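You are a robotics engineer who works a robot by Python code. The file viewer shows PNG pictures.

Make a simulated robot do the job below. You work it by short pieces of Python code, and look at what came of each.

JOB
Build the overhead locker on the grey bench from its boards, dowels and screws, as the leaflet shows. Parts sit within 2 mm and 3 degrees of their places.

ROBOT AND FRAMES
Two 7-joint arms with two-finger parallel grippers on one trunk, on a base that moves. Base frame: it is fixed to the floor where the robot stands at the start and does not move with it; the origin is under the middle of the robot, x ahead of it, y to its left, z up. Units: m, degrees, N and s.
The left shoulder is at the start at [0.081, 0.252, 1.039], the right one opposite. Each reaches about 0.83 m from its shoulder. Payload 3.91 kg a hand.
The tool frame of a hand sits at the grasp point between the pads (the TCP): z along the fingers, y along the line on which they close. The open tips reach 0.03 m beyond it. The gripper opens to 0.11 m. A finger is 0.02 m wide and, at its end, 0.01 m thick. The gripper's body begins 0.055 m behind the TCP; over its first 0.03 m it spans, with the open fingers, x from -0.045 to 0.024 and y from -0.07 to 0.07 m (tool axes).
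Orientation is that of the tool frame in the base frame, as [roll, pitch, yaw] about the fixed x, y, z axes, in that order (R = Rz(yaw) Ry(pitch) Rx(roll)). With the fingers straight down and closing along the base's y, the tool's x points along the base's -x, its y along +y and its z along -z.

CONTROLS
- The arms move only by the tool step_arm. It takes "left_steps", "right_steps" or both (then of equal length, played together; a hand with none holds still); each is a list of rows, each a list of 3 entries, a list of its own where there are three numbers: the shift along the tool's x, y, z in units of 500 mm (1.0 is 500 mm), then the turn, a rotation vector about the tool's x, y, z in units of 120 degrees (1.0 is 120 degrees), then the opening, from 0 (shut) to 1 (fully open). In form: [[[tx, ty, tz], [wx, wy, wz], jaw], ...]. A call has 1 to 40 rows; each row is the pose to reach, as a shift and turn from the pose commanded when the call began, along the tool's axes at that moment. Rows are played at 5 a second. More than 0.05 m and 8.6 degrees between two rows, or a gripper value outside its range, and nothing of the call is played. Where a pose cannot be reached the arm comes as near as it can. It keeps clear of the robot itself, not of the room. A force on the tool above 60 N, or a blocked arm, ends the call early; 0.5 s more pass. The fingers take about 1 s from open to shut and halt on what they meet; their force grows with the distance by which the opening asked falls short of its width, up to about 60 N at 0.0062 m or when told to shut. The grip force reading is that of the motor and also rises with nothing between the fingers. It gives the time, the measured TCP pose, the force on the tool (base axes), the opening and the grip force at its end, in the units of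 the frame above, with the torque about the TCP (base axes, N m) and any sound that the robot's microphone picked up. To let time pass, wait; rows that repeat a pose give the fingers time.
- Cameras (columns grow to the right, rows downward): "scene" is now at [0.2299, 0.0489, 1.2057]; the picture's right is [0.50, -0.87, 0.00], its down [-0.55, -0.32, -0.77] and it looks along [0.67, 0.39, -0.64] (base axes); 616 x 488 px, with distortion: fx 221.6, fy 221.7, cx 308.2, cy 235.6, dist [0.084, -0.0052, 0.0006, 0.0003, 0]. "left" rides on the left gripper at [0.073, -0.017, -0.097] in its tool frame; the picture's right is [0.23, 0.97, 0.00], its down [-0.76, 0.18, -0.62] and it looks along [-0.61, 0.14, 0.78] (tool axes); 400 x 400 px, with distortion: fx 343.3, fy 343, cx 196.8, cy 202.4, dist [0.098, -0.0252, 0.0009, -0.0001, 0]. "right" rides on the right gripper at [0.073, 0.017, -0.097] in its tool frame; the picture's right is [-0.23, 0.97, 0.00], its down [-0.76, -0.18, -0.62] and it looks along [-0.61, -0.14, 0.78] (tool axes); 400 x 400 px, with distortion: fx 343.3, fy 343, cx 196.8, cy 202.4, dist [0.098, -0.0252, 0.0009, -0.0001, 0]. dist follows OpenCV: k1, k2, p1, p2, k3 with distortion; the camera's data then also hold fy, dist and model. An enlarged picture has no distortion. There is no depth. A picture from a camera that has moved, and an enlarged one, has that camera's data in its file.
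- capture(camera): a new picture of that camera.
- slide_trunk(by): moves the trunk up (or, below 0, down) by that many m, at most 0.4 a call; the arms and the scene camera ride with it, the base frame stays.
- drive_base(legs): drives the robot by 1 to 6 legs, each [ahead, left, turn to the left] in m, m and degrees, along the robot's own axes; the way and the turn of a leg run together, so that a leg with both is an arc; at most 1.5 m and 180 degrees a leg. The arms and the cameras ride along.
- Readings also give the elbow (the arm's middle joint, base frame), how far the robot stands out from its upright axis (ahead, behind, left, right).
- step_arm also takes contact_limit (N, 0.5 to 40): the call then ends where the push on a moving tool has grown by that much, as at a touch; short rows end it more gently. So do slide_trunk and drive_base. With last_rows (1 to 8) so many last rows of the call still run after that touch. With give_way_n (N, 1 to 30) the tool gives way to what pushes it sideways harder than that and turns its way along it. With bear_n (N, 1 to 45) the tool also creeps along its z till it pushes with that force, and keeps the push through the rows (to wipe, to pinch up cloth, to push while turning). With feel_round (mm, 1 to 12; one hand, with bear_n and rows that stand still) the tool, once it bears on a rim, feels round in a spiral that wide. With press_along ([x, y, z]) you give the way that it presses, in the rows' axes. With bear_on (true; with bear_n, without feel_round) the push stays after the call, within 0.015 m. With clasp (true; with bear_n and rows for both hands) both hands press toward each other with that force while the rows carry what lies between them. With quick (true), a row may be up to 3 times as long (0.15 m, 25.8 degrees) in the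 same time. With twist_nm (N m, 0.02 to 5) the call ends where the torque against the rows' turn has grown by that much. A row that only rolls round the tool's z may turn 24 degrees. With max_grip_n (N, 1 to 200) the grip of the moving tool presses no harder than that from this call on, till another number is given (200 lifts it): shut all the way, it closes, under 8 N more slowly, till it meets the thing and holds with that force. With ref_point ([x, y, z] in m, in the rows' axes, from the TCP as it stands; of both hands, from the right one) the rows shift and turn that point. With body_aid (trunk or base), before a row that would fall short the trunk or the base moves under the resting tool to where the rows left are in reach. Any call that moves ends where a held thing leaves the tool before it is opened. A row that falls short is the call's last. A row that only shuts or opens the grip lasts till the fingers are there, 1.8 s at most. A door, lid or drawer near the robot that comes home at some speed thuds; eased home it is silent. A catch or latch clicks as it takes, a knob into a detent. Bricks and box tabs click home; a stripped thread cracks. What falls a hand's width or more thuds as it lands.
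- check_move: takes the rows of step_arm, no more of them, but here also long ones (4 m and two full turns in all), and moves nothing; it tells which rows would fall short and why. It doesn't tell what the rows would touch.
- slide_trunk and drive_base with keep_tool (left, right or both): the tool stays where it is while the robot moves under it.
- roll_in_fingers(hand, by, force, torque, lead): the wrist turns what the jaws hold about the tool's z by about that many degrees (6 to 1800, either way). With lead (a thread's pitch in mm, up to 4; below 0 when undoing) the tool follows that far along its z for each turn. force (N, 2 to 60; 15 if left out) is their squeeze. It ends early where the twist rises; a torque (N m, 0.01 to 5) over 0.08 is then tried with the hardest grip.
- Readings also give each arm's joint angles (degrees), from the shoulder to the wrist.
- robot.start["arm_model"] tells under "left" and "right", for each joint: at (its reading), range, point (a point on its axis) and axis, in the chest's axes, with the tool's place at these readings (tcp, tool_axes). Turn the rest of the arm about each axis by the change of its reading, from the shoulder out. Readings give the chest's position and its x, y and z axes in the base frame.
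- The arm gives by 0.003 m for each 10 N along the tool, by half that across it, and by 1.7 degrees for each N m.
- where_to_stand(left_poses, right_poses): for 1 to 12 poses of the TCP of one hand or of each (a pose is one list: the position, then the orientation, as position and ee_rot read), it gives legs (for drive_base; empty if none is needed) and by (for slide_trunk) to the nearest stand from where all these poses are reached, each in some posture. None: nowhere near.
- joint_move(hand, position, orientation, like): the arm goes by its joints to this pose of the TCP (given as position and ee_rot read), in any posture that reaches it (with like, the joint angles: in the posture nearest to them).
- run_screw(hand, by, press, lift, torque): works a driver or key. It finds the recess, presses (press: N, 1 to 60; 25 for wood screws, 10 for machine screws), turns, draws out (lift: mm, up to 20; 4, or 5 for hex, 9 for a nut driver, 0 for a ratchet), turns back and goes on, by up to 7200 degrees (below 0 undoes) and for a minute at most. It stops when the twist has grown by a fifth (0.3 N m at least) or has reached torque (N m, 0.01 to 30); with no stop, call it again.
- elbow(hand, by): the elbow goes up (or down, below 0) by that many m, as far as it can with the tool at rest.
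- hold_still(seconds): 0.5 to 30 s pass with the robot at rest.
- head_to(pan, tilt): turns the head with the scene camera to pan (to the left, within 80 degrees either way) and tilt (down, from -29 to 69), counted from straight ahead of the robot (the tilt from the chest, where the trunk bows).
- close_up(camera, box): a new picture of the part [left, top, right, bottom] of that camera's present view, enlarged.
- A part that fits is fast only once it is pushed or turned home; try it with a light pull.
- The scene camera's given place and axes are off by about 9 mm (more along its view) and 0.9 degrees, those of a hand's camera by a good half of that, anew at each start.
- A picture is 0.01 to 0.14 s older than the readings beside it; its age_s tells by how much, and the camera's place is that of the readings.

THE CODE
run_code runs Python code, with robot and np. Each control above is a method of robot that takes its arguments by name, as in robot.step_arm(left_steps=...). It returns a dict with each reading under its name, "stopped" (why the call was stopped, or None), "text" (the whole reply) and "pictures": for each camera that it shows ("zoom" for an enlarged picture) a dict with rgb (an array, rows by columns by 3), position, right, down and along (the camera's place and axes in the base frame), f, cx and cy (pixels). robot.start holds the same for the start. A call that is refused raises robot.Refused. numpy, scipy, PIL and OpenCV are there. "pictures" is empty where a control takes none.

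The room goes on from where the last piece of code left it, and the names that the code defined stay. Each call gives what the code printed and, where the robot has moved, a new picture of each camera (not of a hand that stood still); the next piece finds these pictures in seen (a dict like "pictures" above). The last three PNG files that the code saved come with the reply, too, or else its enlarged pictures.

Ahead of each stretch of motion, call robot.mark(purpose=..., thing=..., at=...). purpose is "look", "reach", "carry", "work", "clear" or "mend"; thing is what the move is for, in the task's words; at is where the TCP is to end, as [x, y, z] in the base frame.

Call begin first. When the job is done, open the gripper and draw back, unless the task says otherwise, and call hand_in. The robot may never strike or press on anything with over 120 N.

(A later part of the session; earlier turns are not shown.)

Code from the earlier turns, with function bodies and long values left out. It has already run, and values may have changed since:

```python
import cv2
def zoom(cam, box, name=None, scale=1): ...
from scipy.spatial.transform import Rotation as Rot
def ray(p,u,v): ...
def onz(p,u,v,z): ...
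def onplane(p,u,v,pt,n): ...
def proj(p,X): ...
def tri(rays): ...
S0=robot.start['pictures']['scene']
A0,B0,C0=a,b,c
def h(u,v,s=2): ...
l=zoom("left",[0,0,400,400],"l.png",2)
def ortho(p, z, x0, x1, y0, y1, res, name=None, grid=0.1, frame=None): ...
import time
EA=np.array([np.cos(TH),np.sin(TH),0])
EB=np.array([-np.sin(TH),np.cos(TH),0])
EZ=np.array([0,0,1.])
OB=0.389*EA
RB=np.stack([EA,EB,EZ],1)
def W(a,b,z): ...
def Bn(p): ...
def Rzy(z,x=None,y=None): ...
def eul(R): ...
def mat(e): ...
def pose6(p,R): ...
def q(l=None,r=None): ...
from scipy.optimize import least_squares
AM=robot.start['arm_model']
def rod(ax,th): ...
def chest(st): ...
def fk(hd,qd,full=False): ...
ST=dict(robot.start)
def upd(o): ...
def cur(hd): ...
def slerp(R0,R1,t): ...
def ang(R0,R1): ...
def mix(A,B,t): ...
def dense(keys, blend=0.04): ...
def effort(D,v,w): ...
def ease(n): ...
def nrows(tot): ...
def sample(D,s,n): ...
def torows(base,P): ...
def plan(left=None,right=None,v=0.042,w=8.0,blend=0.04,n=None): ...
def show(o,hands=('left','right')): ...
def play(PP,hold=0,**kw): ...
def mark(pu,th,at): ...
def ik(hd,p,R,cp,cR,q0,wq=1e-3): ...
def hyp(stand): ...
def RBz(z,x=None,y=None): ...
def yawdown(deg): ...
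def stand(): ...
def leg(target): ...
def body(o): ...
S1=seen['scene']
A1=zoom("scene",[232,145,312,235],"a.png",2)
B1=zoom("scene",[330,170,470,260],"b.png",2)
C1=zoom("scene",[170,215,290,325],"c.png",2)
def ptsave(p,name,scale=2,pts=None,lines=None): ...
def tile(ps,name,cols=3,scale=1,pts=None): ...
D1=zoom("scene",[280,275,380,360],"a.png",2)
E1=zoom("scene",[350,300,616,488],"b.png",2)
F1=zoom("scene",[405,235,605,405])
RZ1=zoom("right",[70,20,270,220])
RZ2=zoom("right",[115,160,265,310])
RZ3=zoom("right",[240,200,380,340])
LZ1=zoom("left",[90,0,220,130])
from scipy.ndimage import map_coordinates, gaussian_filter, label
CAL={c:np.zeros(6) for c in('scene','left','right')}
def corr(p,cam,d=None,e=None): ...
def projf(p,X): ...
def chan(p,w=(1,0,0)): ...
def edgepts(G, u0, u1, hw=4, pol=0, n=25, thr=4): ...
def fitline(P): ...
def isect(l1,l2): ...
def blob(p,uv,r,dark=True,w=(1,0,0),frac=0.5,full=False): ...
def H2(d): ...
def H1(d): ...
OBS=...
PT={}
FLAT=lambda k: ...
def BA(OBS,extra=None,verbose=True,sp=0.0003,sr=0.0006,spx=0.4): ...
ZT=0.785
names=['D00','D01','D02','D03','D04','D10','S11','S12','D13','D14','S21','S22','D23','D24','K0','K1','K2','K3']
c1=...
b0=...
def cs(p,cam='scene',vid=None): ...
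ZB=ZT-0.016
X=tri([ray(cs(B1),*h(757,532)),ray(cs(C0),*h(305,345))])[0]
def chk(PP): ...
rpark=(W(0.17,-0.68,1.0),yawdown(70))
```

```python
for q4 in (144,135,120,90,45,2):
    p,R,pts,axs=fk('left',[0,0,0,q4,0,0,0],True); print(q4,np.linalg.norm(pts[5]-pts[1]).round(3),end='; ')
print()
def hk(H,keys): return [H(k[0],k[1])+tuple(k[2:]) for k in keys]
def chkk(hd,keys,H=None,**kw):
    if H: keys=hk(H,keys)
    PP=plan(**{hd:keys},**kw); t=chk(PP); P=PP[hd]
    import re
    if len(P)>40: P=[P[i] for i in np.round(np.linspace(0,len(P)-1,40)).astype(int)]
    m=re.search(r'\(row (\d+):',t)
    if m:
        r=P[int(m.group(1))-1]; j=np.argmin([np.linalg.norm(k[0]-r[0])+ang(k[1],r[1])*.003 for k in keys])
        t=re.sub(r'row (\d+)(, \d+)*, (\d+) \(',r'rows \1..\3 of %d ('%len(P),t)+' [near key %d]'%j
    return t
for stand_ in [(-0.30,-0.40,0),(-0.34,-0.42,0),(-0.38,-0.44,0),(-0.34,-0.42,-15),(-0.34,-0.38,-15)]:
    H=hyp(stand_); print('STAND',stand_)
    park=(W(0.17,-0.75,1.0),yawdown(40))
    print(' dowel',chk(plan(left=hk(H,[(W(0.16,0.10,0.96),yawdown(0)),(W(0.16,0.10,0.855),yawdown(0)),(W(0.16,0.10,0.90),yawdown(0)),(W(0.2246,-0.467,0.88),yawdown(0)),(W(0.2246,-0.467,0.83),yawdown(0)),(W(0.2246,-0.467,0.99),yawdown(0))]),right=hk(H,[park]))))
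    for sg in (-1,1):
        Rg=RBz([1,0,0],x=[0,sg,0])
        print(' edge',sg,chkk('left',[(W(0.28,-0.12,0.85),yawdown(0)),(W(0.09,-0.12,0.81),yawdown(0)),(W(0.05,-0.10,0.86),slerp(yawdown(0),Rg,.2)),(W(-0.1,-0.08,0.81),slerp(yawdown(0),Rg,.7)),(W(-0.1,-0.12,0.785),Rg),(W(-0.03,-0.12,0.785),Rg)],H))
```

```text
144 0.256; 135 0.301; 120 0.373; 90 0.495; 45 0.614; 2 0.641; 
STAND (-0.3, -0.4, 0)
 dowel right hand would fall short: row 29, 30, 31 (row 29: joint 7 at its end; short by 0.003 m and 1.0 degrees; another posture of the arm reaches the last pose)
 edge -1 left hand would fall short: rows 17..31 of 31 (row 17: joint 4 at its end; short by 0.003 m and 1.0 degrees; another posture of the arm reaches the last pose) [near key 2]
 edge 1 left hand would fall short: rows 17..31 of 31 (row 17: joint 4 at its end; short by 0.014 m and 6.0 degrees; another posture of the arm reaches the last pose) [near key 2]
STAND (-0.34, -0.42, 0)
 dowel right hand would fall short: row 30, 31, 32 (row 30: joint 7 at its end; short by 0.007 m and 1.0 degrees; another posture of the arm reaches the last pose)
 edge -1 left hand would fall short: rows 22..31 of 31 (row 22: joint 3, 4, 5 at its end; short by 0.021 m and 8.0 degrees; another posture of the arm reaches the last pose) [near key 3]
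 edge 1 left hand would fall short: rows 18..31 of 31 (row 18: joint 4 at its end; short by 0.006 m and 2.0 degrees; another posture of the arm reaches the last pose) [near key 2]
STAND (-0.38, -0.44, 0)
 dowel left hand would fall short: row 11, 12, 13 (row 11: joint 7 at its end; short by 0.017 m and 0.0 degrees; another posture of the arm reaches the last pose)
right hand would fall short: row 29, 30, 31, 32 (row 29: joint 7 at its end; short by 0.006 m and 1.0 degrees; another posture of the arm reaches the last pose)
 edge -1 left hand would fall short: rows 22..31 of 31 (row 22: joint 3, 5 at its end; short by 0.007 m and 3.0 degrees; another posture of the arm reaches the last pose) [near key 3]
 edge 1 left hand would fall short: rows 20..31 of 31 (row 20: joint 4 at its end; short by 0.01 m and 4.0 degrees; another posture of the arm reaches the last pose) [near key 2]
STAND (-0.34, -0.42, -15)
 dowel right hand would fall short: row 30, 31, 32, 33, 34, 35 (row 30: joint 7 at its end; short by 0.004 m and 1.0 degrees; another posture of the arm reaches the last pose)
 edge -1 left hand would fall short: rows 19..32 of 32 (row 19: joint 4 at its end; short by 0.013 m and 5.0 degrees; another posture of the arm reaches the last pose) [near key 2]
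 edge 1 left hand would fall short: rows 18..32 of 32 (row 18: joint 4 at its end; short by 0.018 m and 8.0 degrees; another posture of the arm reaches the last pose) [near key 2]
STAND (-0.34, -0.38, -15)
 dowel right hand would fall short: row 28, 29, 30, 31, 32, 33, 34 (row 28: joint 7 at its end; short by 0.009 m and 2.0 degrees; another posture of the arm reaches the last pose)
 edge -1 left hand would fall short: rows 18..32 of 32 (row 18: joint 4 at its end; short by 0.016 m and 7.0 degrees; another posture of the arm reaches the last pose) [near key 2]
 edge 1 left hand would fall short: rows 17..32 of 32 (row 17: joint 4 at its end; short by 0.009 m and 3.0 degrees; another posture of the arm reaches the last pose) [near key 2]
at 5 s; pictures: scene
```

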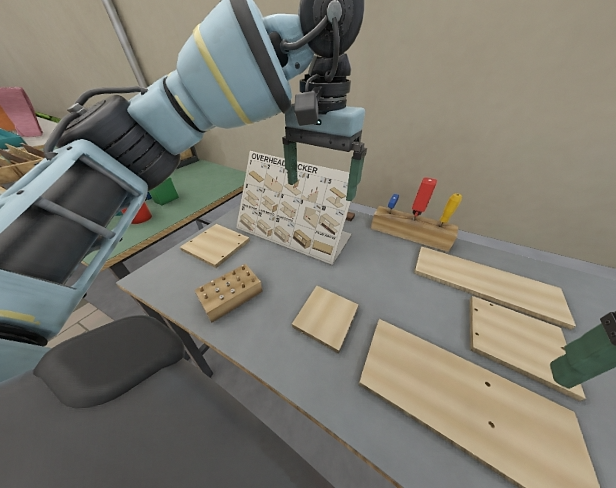

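```python
R00=np.diag([-1.,1,-1]); E0=np.array([0.03,0,-0.3328]); F0=np.array([-0.03,0,-0.3073])
q4s=np.linspace(12,150,600); d4=np.array([np.linalg.norm(E0+rod([0,-1,0],np.radians(t))@F0) for t in q4s])
SW=np.radians(np.arange(-180,180,5.))
def wrap(x,lo=-180): return (x-lo)%360+lo
def iks(hd,p,R,cp,cR):
    s=1 if hd=='left' else -1; S=np.array([0.02,0.252*s,0]); Rc=cR.T@R; w=cR.T@(p-R[:,2]*0.19-cp)-S; d=np.linalg.norm(w)
    if d>d4[0] or d<d4[-1]: return None
    q4=np.interp(-d,-d4,q4s); R4=rod([0,-1,0],np.radians(q4)); w0=E0+R4@F0
    u0=w0/np.linalg.norm(w0); e0=E0-u0*(E0@u0); e0/=np.linalg.norm(e0); M0=np.stack([u0,e0,np.cross(u0,e0)],1)
    u=w/d; ref=np.array([0,s,0.]); ref=ref-u*(ref@u); ref/=np.linalg.norm(ref); r2=np.cross(u,ref)*s
    e=np.cos(SW)[:,None]*ref+np.sin(SW)[:,None]*r2
    Rs=np.stack([np.tile(u,(len(SW),1)),e,np.cross(u,e)],2)@M0.T
    a=Rot.from_matrix(Rs).as_euler('YXZ',degrees=True); sh1=np.stack([-a[:,0],s*a[:,1],s*a[:,2]],1); sh2=sh1*[1,-1,1]+[180,180,180]
    Rw=np.transpose(Rs@R4,(0,2,1))@(Rc@R00); b=Rot.from_matrix(Rw).as_euler('ZYZ',degrees=True)
    wn=np.stack([s*b[:,0],-b[:,1],s*b[:,2]],1); wp=wn*[1,-1,1]+[180,0,180]
    out=np.zeros((2,2,len(SW),7))
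    for i,sh in enumerate((sh1,sh2)):
        for j,wr in enumerate((wn,wp)):
            Q=np.concatenate([sh,np.full((len(SW),1),q4),wr],1); Q=wrap(Q); Q[:,0]=wrap(Q[:,0],-128); Q[:,1]=wrap(Q[:,1],-118); out[i,j]=Q
    el=(Rs@E0+S)
    return out,el,w+S
import warnings; warnings.filterwarnings('ignore')
def margin(hd,Q):
    Rg=AM[hd]['Rg']; m=np.minimum(Q-Rg[:,0],Rg[:,1]-Q); m[...,3]=np.minimum(144-Q[...,3],Q[...,3]-20)*1.5
    return m.min(-1)
def chest_at(stand_,tr):
    x=np.interp(tr,[-0.3,0,0.1,0.214],[0.09,0.0625,0.0457,0.02]); z=np.interp(tr,[-0.3,0,0.1,0.214],[0.76,1.0503,1.1473,1.258]); pt=np.interp(tr,[-0.3,0,0.1,0.214],[52,33.6,26.8,18])
    Rs=RB@rod(EZ,np.radians(stand_[2])); return W(stand_[0],stand_[1],0)+Rs@np.array([x,0,z]), Rs@rod([0,1,0],np.radians(pt))
def best(hd,p,R,stand_,tr,br=None,pr=False):
    cp,cR=chest_at(stand_,tr); r=iks(hd,p,R,cp,cR)
    if r is None: return -99
    Q,el,w=r; m=margin(hd,Q); s=1 if hd=='left' else -1
    m=np.minimum(m,((s*el[:,1]-0.19)*400)[None,None])   # keep the elbow outside the chest
    elw=cp+el@cR.T; eb=(elw-OB)@RB; m=np.where(((eb[:,0]>-0.08)&(eb[:,2]<0.88))[None,None],-50,m)
    if pr:
        for j in(0,1):
            i,k=np.unravel_index(m[:,j].argmax(),m[:,j].shape); print('  br',j,'m',m[i,j,k].round(0),'sw',np.degrees(SW[k]).round(),Q[i,j,k].round(0),'elb',eb[k].round(2))
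    return m[0].max() if br is None else m[0,br].max()
p,R=cur('left'); best('left',p,R,stand(),0.1,pr=True); print(ST['left_joint angles'])
p,R=cur('right'); best('right',p,R,stand(),0.1,pr=True); print(ST['right_joint angles'])
for stand_,tr in [((-0.30,-0.40,0),0.1),((-0.30,-0.40,0),0.2),((-0.40,-0.42,0),0.1),((-0.38,-0.42,0),0.17)]:
    print(stand_,tr)
    for nm,p,R in [('block',W(0.16,0.10,0.855),yawdown(0)),('hole',W(0.2246,-0.467,0.83),yawdown(0)),('divtop',W(0.2246,-0.467,1.0),yawdown(0)),('hook',W(0.28,-0.12,0.81),yawdown(0)),('hook2',W(0.09,-0.12,0.81),yawdown(0)),
        ('mid',W(-0.07,-0.12,0.83),slerp(yawdown(0),RBz([1,0,0],x=[0,-1,0]),.6)),('edge-',W(-0.1,-0.12,0.785),RBz([1,0,0],x=[0,-1,0])),('edge+',W(-0.1,-0.12,0.785),RBz([1,0,0],x=[0,1,0]))]:
        print(' ',nm); best('left',p,R,stand_,tr,pr=True)
```

```text
br 0 m 16.0 sw 10.0 [ 151.   37. -103.   88.  117.  -99.   50.] elb [0.   0.14 1.29]
  br 1 m 16.0 sw 10.0 [ 151.   37. -103.   88.  -63.   99. -130.] elb [0.   0.14 1.29]
[131.7, 36.2, -73.8, 87.2, -77.9, 115.1, -124.5]
  br 0 m 22.0 sw 5.0 [148.  44. -97. 120. 117. -92.  74.] elb [-0.02 -0.75  1.27]
  br 1 m 22.0 sw 5.0 [ 148.   44.  -97.  120.  -63.   92. -106.] elb [-0.02 -0.75  1.27]
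[118.1, 40.1, -61.1, 119.5, -73.2, 115.1, -96.5]
(-0.3, -0.4, 0) 0.1
  block
  br 0 m 39.0 sw 5.0 [ 118.   76. -108.   95.   89.  -74.   19.] elb [-0.13  0.17  1.13]
  br 1 m 19.0 sw 135.0 [134.  -4. 127.  95.  73.  54. 100.] elb [ 0.09 -0.15  1.22]
  hole
  br 0 m 6.0 sw 0.0 [102.  -3. -90.  65.  77. -85.  68.] elb [ 0.08 -0.19  1.06]
  br 1 m 6.0 sw 0.0 [ 102.   -3.  -90.   65. -103.   85. -112.] elb [ 0.08 -0.19  1.06]
  divtop
  br 0 m 9.0 sw 0.0 [123.  -2. -90.  69.  96. -92.  70.] elb [ 0.09 -0.19  1.18]
  br 1 m 9.0 sw 0.0 [ 123.   -2.  -90.   69.  -84.   92. -110.] elb [ 0.09 -0.19  1.18]
  hook
  br 0 m 43.0 sw 10.0 [ 110.   40. -103.   78.   88.  -72.   39.] elb [0.04 0.04 1.1 ]
  br 1 m 31.0 sw 10.0 [ 110.   40. -103.   78.  -92.   72. -141.] elb [0.04 0.04 1.1 ]
  hook2
  br 0 m 30.0 sw -5.0 [ 85.  62. -79. 124.  68. -83.  61.] elb [-0.08  0.13  1.05]
  br 1 m 30.0 sw -5.0 [  85.   62.  -79.  124. -112.   83. -119.] elb [-0.08  0.13  1.05]
  mid
  edge-
  br 0 m 31.0 sw -45.0 [ -33.   40.  -24.  123. -121.  -56. -137.] elb [-0.45  0.06  0.98]
  br 1 m 31.0 sw -45.0 [-33.  40. -24. 123.  59.  56.  43.] elb [-0.45  0.06  0.98]
  edge+
  br 0 m 31.0 sw -45.0 [ -33.   40.  -24.  123. -121.  -56.   43.] elb [-0.45  0.06  0.98]
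  br 1 m 31.0 sw -45.0 [ -33.   40.  -24.  123.   59.   56. -137.] elb [-0.45  0.06  0.98]
(-0.3, -0.4, 0) 0.2
  block
  br 0 m 49.0 sw 0.0 [ 84.  67. -90.  82.  83. -66.  16.] elb [-0.12  0.15  1.17]
  br 1 m 20.0 sw 140.0 [108.  -3. 125.  82.  85.  56. 103.] elb [ 0.08 -0.14  1.22]
  hole
  br 0 m -11.0 sw 0.0 [ 85. -11. -90.  43.  70. -76.  56.] elb [ 0.04 -0.24  1.11]
  br 1 m -11.0 sw 0.0 [  85.  -11.  -90.   43. -110.   76. -124.] elb [ 0.04 -0.24  1.11]
  divtop
  br 0 m 4.0 sw 0.0 [103.  -4. -90.  62.  85. -88.  66.] elb [ 0.07 -0.2   1.21]
  br 1 m 4.0 sw 0.0 [ 103.   -4.  -90.   62.  -95.   88. -114.] elb [ 0.07 -0.2   1.21]
  hook
  br 0 m 49.0 sw 5.0 [ 88.  30. -96.  58.  83. -66.  30.] elb [ 0.02 -0.01  1.13]
  br 1 m 22.0 sw 15.0 [  93.   30. -107.   58.  -89.   61. -150.] elb [ 0.03 -0.01  1.15]
  hook2
  br 0 m 48.0 sw 5.0 [ 82.  55. -99. 109.  63. -67.  61.] elb [-0.07  0.11  1.13]
  br 1 m 47.0 sw 5.0 [  82.   55.  -99.  109. -117.   67. -119.] elb [-0.07  0.11  1.13]
  mid
  br 0 m 19.0 sw -100.0 [-33.  -1.  19. 131.  65. -41.   3.] elb [-0.5  -0.14  1.01]
  br 1 m 19.0 sw -70.0 [ -39.   25.    5.  131. -134.   17. -144.] elb [-0.5  -0.01  1.05]
  edge-
  br 0 m 42.0 sw -40.0 [ -22.   37.  -36.  101. -120.  -62. -130.] elb [-0.42  0.04  1.01]
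  br 1 m 47.0 sw -35.0 [-19.  40. -41. 101.  64.  66.  48.] elb [-0.4   0.05  1.01]
  edge+
  br 0 m 47.0 sw -35.0 [ -19.   40.  -41.  101. -116.  -66.   48.] elb [-0.4   0.05  1.01]
  br 1 m 42.0 sw -40.0 [ -22.   37.  -36.  101.   60.   62. -130.] elb [-0.42  0.04  1.01]
(-0.4, -0.42, 0) 0.1
  block
  br 0 m 40.0 sw 10.0 [ 116.   58. -107.   65.   97.  -74.    6.] elb [-0.14  0.1   1.13]
  br 1 m 24.0 sw 145.0 [123.   1. 120.  65.  70.  66. 120.] elb [-0.   -0.13  1.16]
  hole
  divtop
  br 0 m -23.0 sw 0.0 [122. -16. -90.  25.  93. -94.  41.] elb [-0.03 -0.29  1.17]
  br 1 m -23.0 sw 0.0 [ 122.  -16.  -90.   25.  -87.   94. -139.] elb [-0.03 -0.29  1.17]
  hook
  br 0 m 15.0 sw -145.0 [ 96.  -8.  55.  30. -52. -87. -17.] elb [-0.02 -0.19  1.04]
  br 1 m 13.0 sw 175.0 [105. -10.  95.  30.  90.  77. 159.] elb [-0.01 -0.2   1.07]
  hook2
  br 0 m 41.0 sw 5.0 [105.  54. -99. 102.  79. -74.  50.] elb [-0.12  0.08  1.09]
  br 1 m 41.0 sw 5.0 [ 105.   54.  -99.  102. -101.   74. -130.] elb [-0.12  0.08  1.09]
  mid
  br 0 m 1.0 sw -115.0 [ -1. -11.  33. 143.  51. -76.  19.] elb [-0.47 -0.21  0.83]
  br 1 m 1.0 sw -115.0 [  -1.  -11.   33.  143. -129.   76. -161.] elb [-0.47 -0.21  0.83]
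  edge-
  br 0 m 32.0 sw -70.0 [ -24.   21.   -4.  123. -131.  -25. -126.] elb [-0.56 -0.05  0.92]
  br 1 m 32.0 sw -80.0 [-24.  13.   1. 123.  28.  20.  73.] elb [-0.57 -0.1   0.91]
  edge+
  br 0 m 32.0 sw -70.0 [ -24.   21.   -4.  123. -131.  -25.   54.] elb [-0.56 -0.05  0.92]
  br 1 m 32.0 sw -80.0 [ -24.   13.    1.  123.   28.   20. -107.] elb [-0.57 -0.1   0.91]
(-0.38, -0.42, 0) 0.17
  block
  br 0 m 46.0 sw 5.0 [ 97.  56. -98.  61.  93. -69.   4.] elb [-0.13  0.09  1.15]
  br 1 m 26.0 sw 145.0 [109.   3. 121.  61.  76.  63. 119.] elb [-0.   -0.13  1.18]
  hole
  divtop
  br 0 m -16.0 sw 0.0 [110. -13. -90.  32.  89. -89.  45.] elb [-0.01 -0.27  1.2 ]
  br 1 m -16.0 sw 0.0 [ 110.  -13.  -90.   32.  -91.   89. -135.] elb [-0.01 -0.27  1.2 ]
  hook
  hook2
  br 0 m 47.0 sw 5.0 [ 91.  51. -98.  96.  74. -68.  49.] elb [-0.12  0.07  1.12]
  br 1 m 41.0 sw 10.0 [  96.   51. -106.   96. -104.   64. -130.] elb [-0.11  0.07  1.14]
  mid
  br 0 m 18.0 sw -105.0 [-15.  -3.  25. 132.  55. -57.  14.] elb [-0.51 -0.17  0.92]
  br 1 m 18.0 sw -85.0 [ -21.   14.   16.  132. -128.   42. -151.] elb [-0.53 -0.08  0.95]
  edge-
  br 0 m 41.0 sw -50.0 [ -19.   35.  -22.  107. -119.  -46. -131.] elb [-0.49  0.01  0.98]
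  br 1 m 54.0 sw -35.0 [-12.  45. -37. 107.  74.  58.  43.] elb [-0.45  0.05  0.99]
  edge+
  br 0 m 54.0 sw -35.0 [ -12.   45.  -37.  107. -106.  -58.   43.] elb [-0.45  0.05  0.99]
  br 1 m 44.0 sw -55.0 [ -21.   31.  -18.  107.   56.   42. -128.] elb [-0.51 -0.01  0.97]
at 5 s; pictures: none, as the robot has not moved
```

```python
def drive(target,**kw):
    L=leg(target); o=upd(robot.drive_base(legs=[L],**kw)); print('leg',np.round(L,3),o['stopped']); body(o); return o
def head(p,t): o=upd(robot.head_to(pan=p,tilt=t)); return o
def tilted(yaw,axis,deg): return RB@rod(np.array(axis,float),np.radians(deg))@RB.T@yawdown(yaw)
mark('reach','dowel',W(0.1616,0.0992,0.86))
o=drive((-0.28,-0.40,0))
o=head(3,52)
PP=plan(left=[(W(0.16,0.085,0.97),yawdown(0),0.2)],right=[(W(0.10,-0.70,1.02),tilted(0,[1,0,0],30),1.0)])
t=chk(PP); print(t)
if 'short' not in t: o=play(PP)
```

```text
leg [ 0.023 -0.114  0.5  ] None
stand [-0.2842 -0.3963  0.1   ] trunk [-0.4, 0.114] chestB [-0.2358 -0.3988  1.1454] pitch 26.8 out [0.569, 0.291, 0.501, 0.522] head [30.0, 39.5]
every row is in reach
t 11.0 stopped: None
left B [0.1607 0.0849 0.9696] rpyB [-179.9    0.  -179.9] F [-0.6 -0.1  0.1] T [-0.02 -0.02  0.01] gap 0.0219 gf 0.0 q [122.9, 80.3, -93.2, 103.6, -88.2, 92.4, -156.7] elb [-0.134  0.179  1.144]
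right B [ 0.101  -0.7008  1.0199] rpyB [150.1   0.2 179.9] F [-0.3  0.1 -0.5] T [-0.03  0.03  0.01] gap 0.1102 gf 0.0 q [96.9, 82.1, -59.5, 124.5, -64.3, 80.1, -137.6] elb [-0.144 -0.972  1.13 ]
left joints allow a turn about the tool's z of: [10.0, -320.0]|right joints allow a turn about the tool's z of: [310.0, -30.0]
at 11 s; pictures: scene, right, left
```

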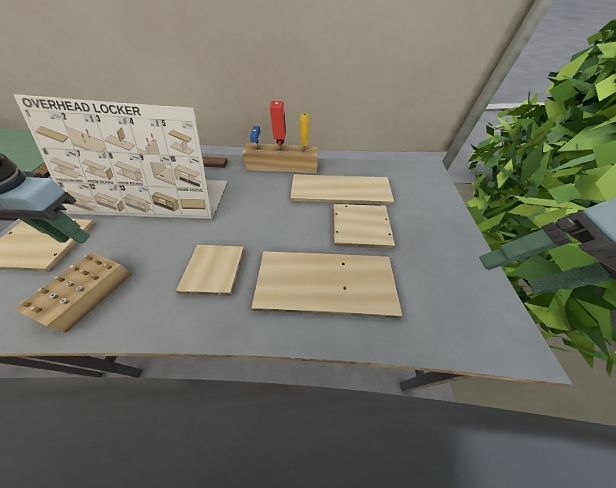

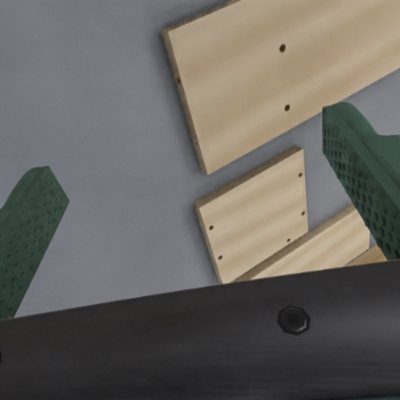

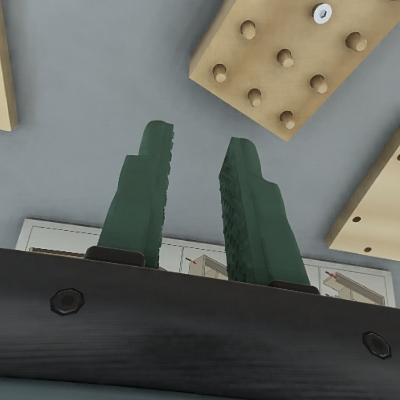

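```python
VIEW={}
def refresh(cam): VIEW[cam]=robot.capture(camera=cam)['pictures'][cam]; return VIEW[cam]
def snap(cam,X,half=None,mag=6):
    p=VIEW[cam]; q=corr(p,cam); Hh,Ww=p['rgb'].shape[:2]
    if (np.array(X)-q['position'])@q['along']<0.02: return None
    uv=projf(q,X)[0]
    if not(2<uv[0]<Ww-2 and 2<uv[1]<Hh-2): return None
    if half is not None: mag=min(6,max(1,Hh/2/(half*p['f']/((np.array(X)-q['position'])@q['along']))))
    w,hh=Ww/mag,Hh/mag; x0=np.clip(uv[0]-w/2,0,Ww-w); y0=np.clip(uv[1]-hh/2,0,Hh-hh)
    z=robot.close_up(camera=cam,box=[int(x0),int(y0),int(x0+w),int(y0+hh)])['pictures']['zoom']; z['cam']=cam; return z
NB={'FL':('FR','NL'),'FR':('FL','NR'),'NR':('FR','NL'),'NL':('FL','NR')}
def corner(z,q,X,N1,N2,hw=14,l0=0.002,l1=0.02,w=(1,0,0)):
    G=chan(z,w); sh=np.zeros(2); d1=(N1-X)/np.linalg.norm(N1-X); d2=(N2-X)/np.linalg.norm(N2-X)
    for it,hw_ in enumerate((hw,3)):
        Ls=[]
        for d,e in((d1,d2),(d2,d1)):
            u0,u1,ui=projf(q,[X+d*l0,X+d*l1,X+d*l0+e*0.003])+sh; t=(u1-u0); nn=np.array([-t[1],t[0]])
            P=edgepts(G,u0,u1,hw_,pol=np.sign(nn@(ui-u0)),n=20)
            if len(P)<6: return None
            c,dd,sd=fitline(P)
            if sd>0.6 or abs(dd@nn)/np.linalg.norm(nn)>0.06: return None
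            Ls.append((c,dd))
        uv=isect(*Ls); sh=uv-projf(q,X)[0]
    return uv
def autoobs(cam,vid,names,name=None,mag=5,add=True):
    zs=[];pts=[];ok=[]
    for k in names:
        z=snap(cam,PT[k],mag=mag)
        if z is None: continue
        q=corr(z,cam); uv=projf(q,PT[k])[0]; dist=(PT[k]-q['position'])@q['along']
        try:
            if k[0]=='h':
                r=0.004*z['f']/dist; G=gaussian_filter(chan(z),r*.4); yy,xx=np.mgrid[:G.shape[0],:G.shape[1]]
                G[np.hypot(xx-uv[0],yy-uv[1])>r*1.0]=999; i=np.unravel_index(G.argmin(),G.shape); e=blob(z,(i[1],i[0]),r,full=True)
                m=e[0] if 0.6<max(e[1:3])/(2*r)<1.6 else None
            else: m=corner(z,q,PT[k],PT[k[0]+NB[k[1:]][0]],PT[k[0]+NB[k[1:]][1]])
        except Exception as ex: m=None
        if m is None: continue
        if add: OBS.append((cam,vid,z,{k:m}))
        ok.append((k,(m-uv).round(1).tolist()))
        u,v=int(m[0]),int(m[1]); x0=int(np.clip(u-50,0,z['rgb'].shape[1]-100)); y0=int(np.clip(v-50,0,z['rgb'].shape[0]-100))
        zs.append({'rgb':z['rgb'][y0:y0+100,x0:x0+100]}); pts.append(m-[x0,y0])
    print(cam,vid,ok)
    if name and zs: tile(zs,name,cols=10,scale=1.5,pts=pts)
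FE=[k for k in PT if FLAT(k)]
for c in('scene','left','right'): refresh(c)
autoobs('scene','s2',FE,'a.png'); autoobs('right','r2',FE,'b.png'); autoobs('left','l2',FE)
LZ2=snap('left',PT['D13'],mag=2.2); ptsave(LZ2,'c.png',2.5,pts=projf(corr(LZ2,'left'),[PT[k] for k in names]))
```

```text
scene s2 [('dFL', [-2.9, -0.6]), ('dFR', [-2.3, -0.7]), ('dNR', [-2.7, -0.1]), ('dNL', [-4.6, 0.7]), ('bFL', [-3.6, -0.3]), ('bFR', [-2.9, -0.2]), ('bNR', [-1.2, 0.7]), ('bNL', [-3.8, 1.1]), ('hbf', [-2.9, 0.3]), ('hbn', [-2.9, 0.3]), ('rFL', [-3.3, -0.3]), ('rFR', [-2.7, 0.8]), ('rNR', [-2.2, 0.8]), ('rNL', [-3.1, 0.4]), ('hrr', [-2.6, 0.3]), ('hrbd', [-2.5, 0.2]), ('hrbs', [-2.7, 0.2]), ('hrtd', [-3.2, 0.5]), ('hrts', [-3.4, 0.6]), ('tFL', [-3.4, -0.2]), ('tFR', [-2.6, 0.0]), ('tNR', [-1.5, 1.4]), ('lFR', [-2.2, 0.1]), ('lNR', [-3.7, 0.6]), ('hlbs', [-2.8, 0.5]), ('tNL', [-3.1, -0.8]), ('hltd', [-2.3, 0.4])]
right r2 [('bNR', [-14.8, -3.9]), ('hbf', [10.9, -14.0]), ('hbn', [12.4, -15.0]), ('rFL', [8.9, -11.3]), ('rNR', [-4.5, -3.2]), ('rNL', [11.8, -14.1]), ('hrr', [9.3, -12.2]), ('hrbd', [9.1, -12.2]), ('hrbs', [10.5, -12.8]), ('hrtd', [13.1, -13.3]), ('hrts', [14.6, -13.9])]
left l2 [('dFL', [-3.8, -2.5]), ('lFR', [-6.4, -5.0]), ('hlr', [-6.0, -6.1]), ('hlbd', [-7.4, -7.1])]
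at 11 s; pictures: a.png, b.png, c.png
```

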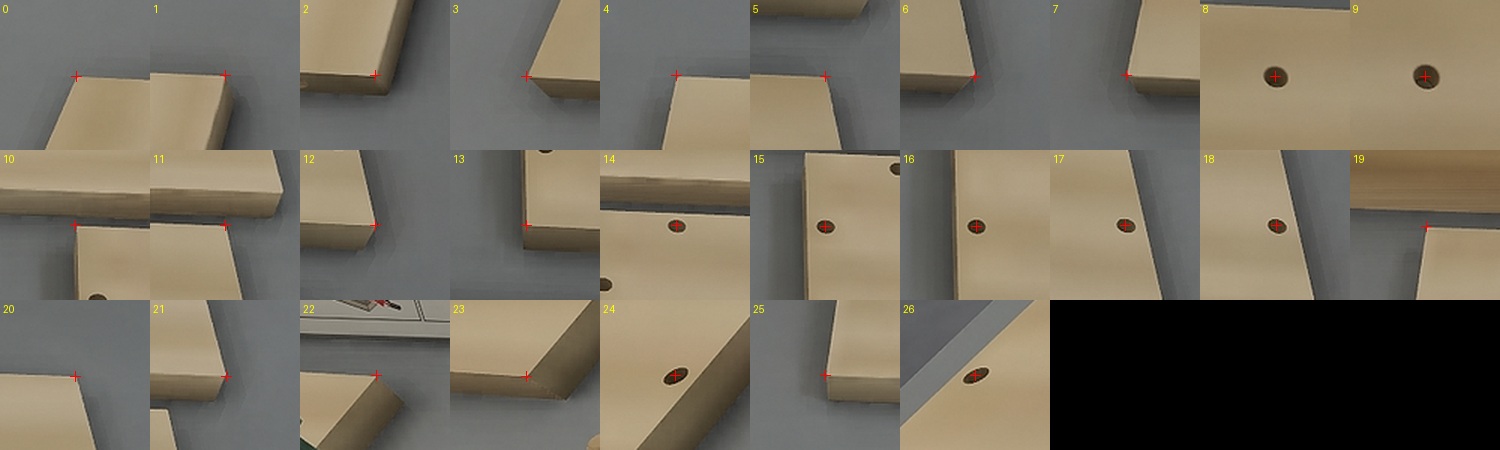

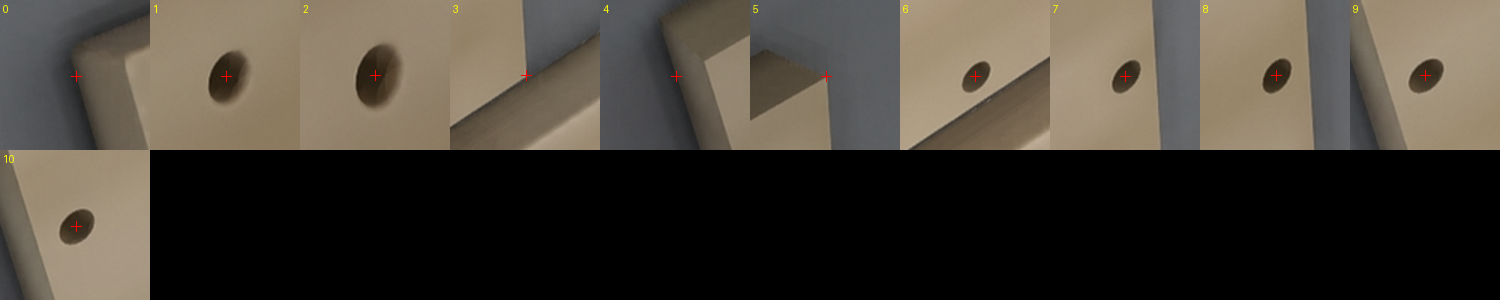

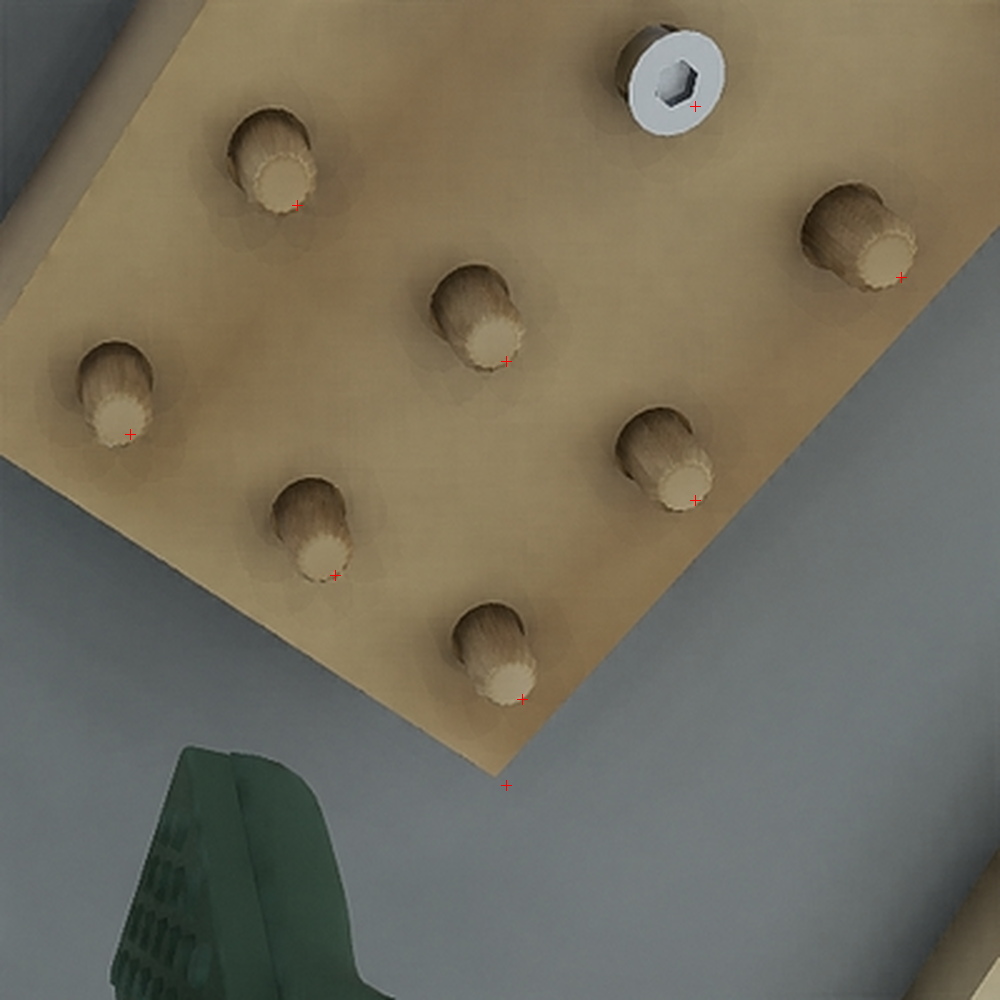

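```python
OBS=[o for o in OBS if not(o[1]=='r2' and list(o[3])[0] in('bNR','rNR'))]
OBS.append(('left','l2',LZ2,{k:np.array(h(*v,2.5)) for k,v in {'D24':(119,420),'D23':(283,183),'D14':(323,557),'D13':(493,342),'D04':(510,683),'D03':(683,485),'D02':(886,259),'S12':(677,82),'K1':(496,777)}.items()}))
OBS.append(('scene','s1',C1,{n:np.array(h(*u)) for n,u in zip(names,c1)}))
OBS.append(('scene','s0',B0,{n:np.array(h(*u)) for n,u in zip(names,b0)}))
t0=time.time(); BA(OBS); print(time.time()-t0)
for k in('D24','D23','hbf','hbn'): print(k,Bn(PT[k]))
mark('reach','dowel',PT['D24']+[0,0,0.021])
o=play(plan(left=[(PT['D24']+[0,0,0.048],yawdown(15))]))
```

```text
scene [ -3.25  -7.84 -23.64] [ 0.169 -0.139 -0.655] sd [0.7  1.1  1.06] [0.058 0.06  0.065]
left [-1.35  4.98  2.18] [ 0.423 -0.076  0.132] sd [0.77 1.1  1.  ] [0.093 0.076 0.082]
right [7.2  2.   1.63] [0.797 0.11  0.067] sd [1.04 1.47 1.09] [0.101 0.076 0.079]
ZT 0.7976615535042811 0.001074072385192097 cost 124.31184121211938 434
s0 {'rFR': [-2.2, -0.3], 'rNL': [-1.1, 0.1]}
s0 {}
s1 {'dFL': [-0.6, -1.1], 'dFR': [1.2, 0.1]}
s1 {'rNL': [-0.0, -1.0], 'tNR': [0.1, 1.2]}
s1 {'tNL': [-0.0, -1.8]}
s1 {}
r1 {}
r1 {}
r1 {}
l1 {}
l0 {'rNL': [-2.1, -0.8]}
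s2 {}
s2 {}
s2 {}
s2 {}
s2 {}
s2 {}
s2 {'bNR': [-1.0, -0.1]}
s2 {}
s2 {}
s2 {}
s2 {}
s2 {}
s2 {}
s2 {}
s2 {}
s2 {}
s2 {}
s2 {}
s2 {}
s2 {}
s2 {}
s2 {}
s2 {}
s2 {}
s2 {}
s2 {}
s2 {}
r2 {}
r2 {}
r2 {}
r2 {}
r2 {}
r2 {}
r2 {}
r2 {}
r2 {}
l2 {}
l2 {}
l2 {}
l2 {}
l2 {}
s1 {'D14': [-0.0, 1.0]}
s0 {}
{'l0': ([-0.17, 0.08, -0.05], [0.0, 0.02, 0.0]), 'l1': ([0.27, 0.02, -0.09], [0.0, -0.03, -0.0]), 'l2': ([-0.03, 0.03, 0.15], [0.0, 0.01, -0.0]), 'r1': ([-0.56, -0.04, -0.03], [-0.02, 0.04, 0.03]), 'r2': ([0.55, 0.1, -0.05], [0.01, -0.01, -0.06]), 's0': ([0.54, -0.09, 0.16], [-0.02, -0.02, -0.02]), 's1': ([-0.32, -0.01, -0.09], [-0.0, 0.02, 0.01]), 's2': ([-0.17, -0.09, 0.0], [0.01, 0.01, 0.01])}
44.094215631484985
D24 [0.1607 0.0973 0.8408]
D23 [0.1323 0.1076 0.8417]
hbf [ 0.2233 -0.465   0.7976]
hbn [ 0.1535 -0.4665  0.7977]
t 11.9 stopped: None
left B [0.1582 0.0969 0.8891] rpyB [ 179.7   -0.1 -165.1] F [-0.3 -0.  -0.2] T [ 0.01  0.   -0.03] gap 0.0219 gf 0.2 q [113.7, 80.3, -96.5, 101.6, -92.6, 81.1, -143.8] elb [-0.133  0.177  1.131]
left joints allow a turn about the tool's z of: [20.0, -310.0]
at 12 s; pictures: scene, left
```

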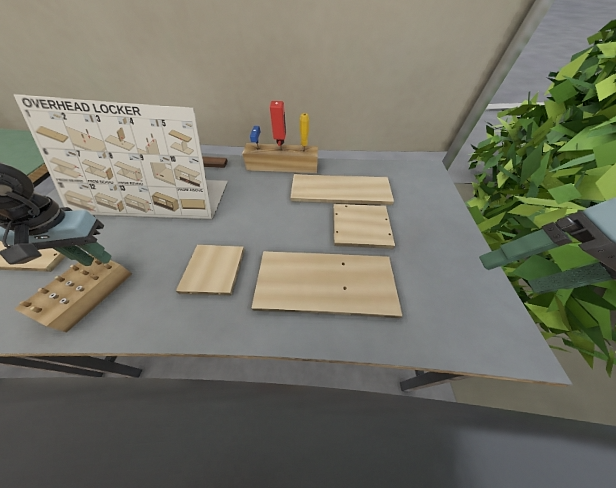

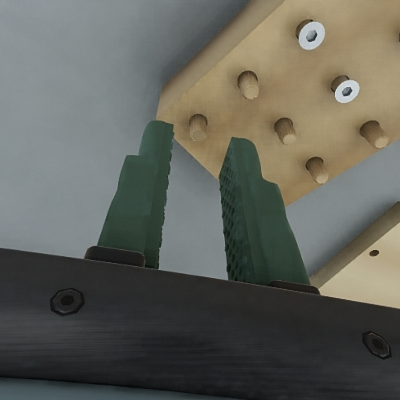

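```python
def refresh(cam):
    o=robot.capture(camera=cam); upd(o); VIEW[cam]=o['pictures'][cam]; return o
print(seen['left']['position'])
o=refresh('left'); print(o['text']); print(VIEW['left']['position'])
refresh('scene')
LZ3=zoom('left',[140,80,280,220]); LZ3b=zoom('left',[215,10,400,195])
p,R=cur('left')
def fpts(hd):
    p,R=cur(hd); g=ST[hd+'_finger_gap']/2
    return [p+R@np.array([x,y*g,z]) for x in(-.01,.01) for y in(-1,1) for z in(0.03,0.0)]
ptsave(LZ3,'a.png',2.5,pts=projf(corr(LZ3,'left'),[PT[k] for k in names]+fpts('left')))
ptsave(LZ3b,'b.png',2.5,pts=projf(corr(LZ3b,'left'),[PT[k] for k in names]))
SZ3=snap('scene',PT['D24']+[0,0,.02]); ptsave(SZ3,'c.png',2,pts=projf(corr(SZ3,'scene'),[PT[k] for k in names]+fpts('left')))
```

```text
[0.3495 0.3358 0.9861]
taken
[0.3495 0.3358 0.9861]
at 12 s; pictures: a.png, b.png, c.png
```

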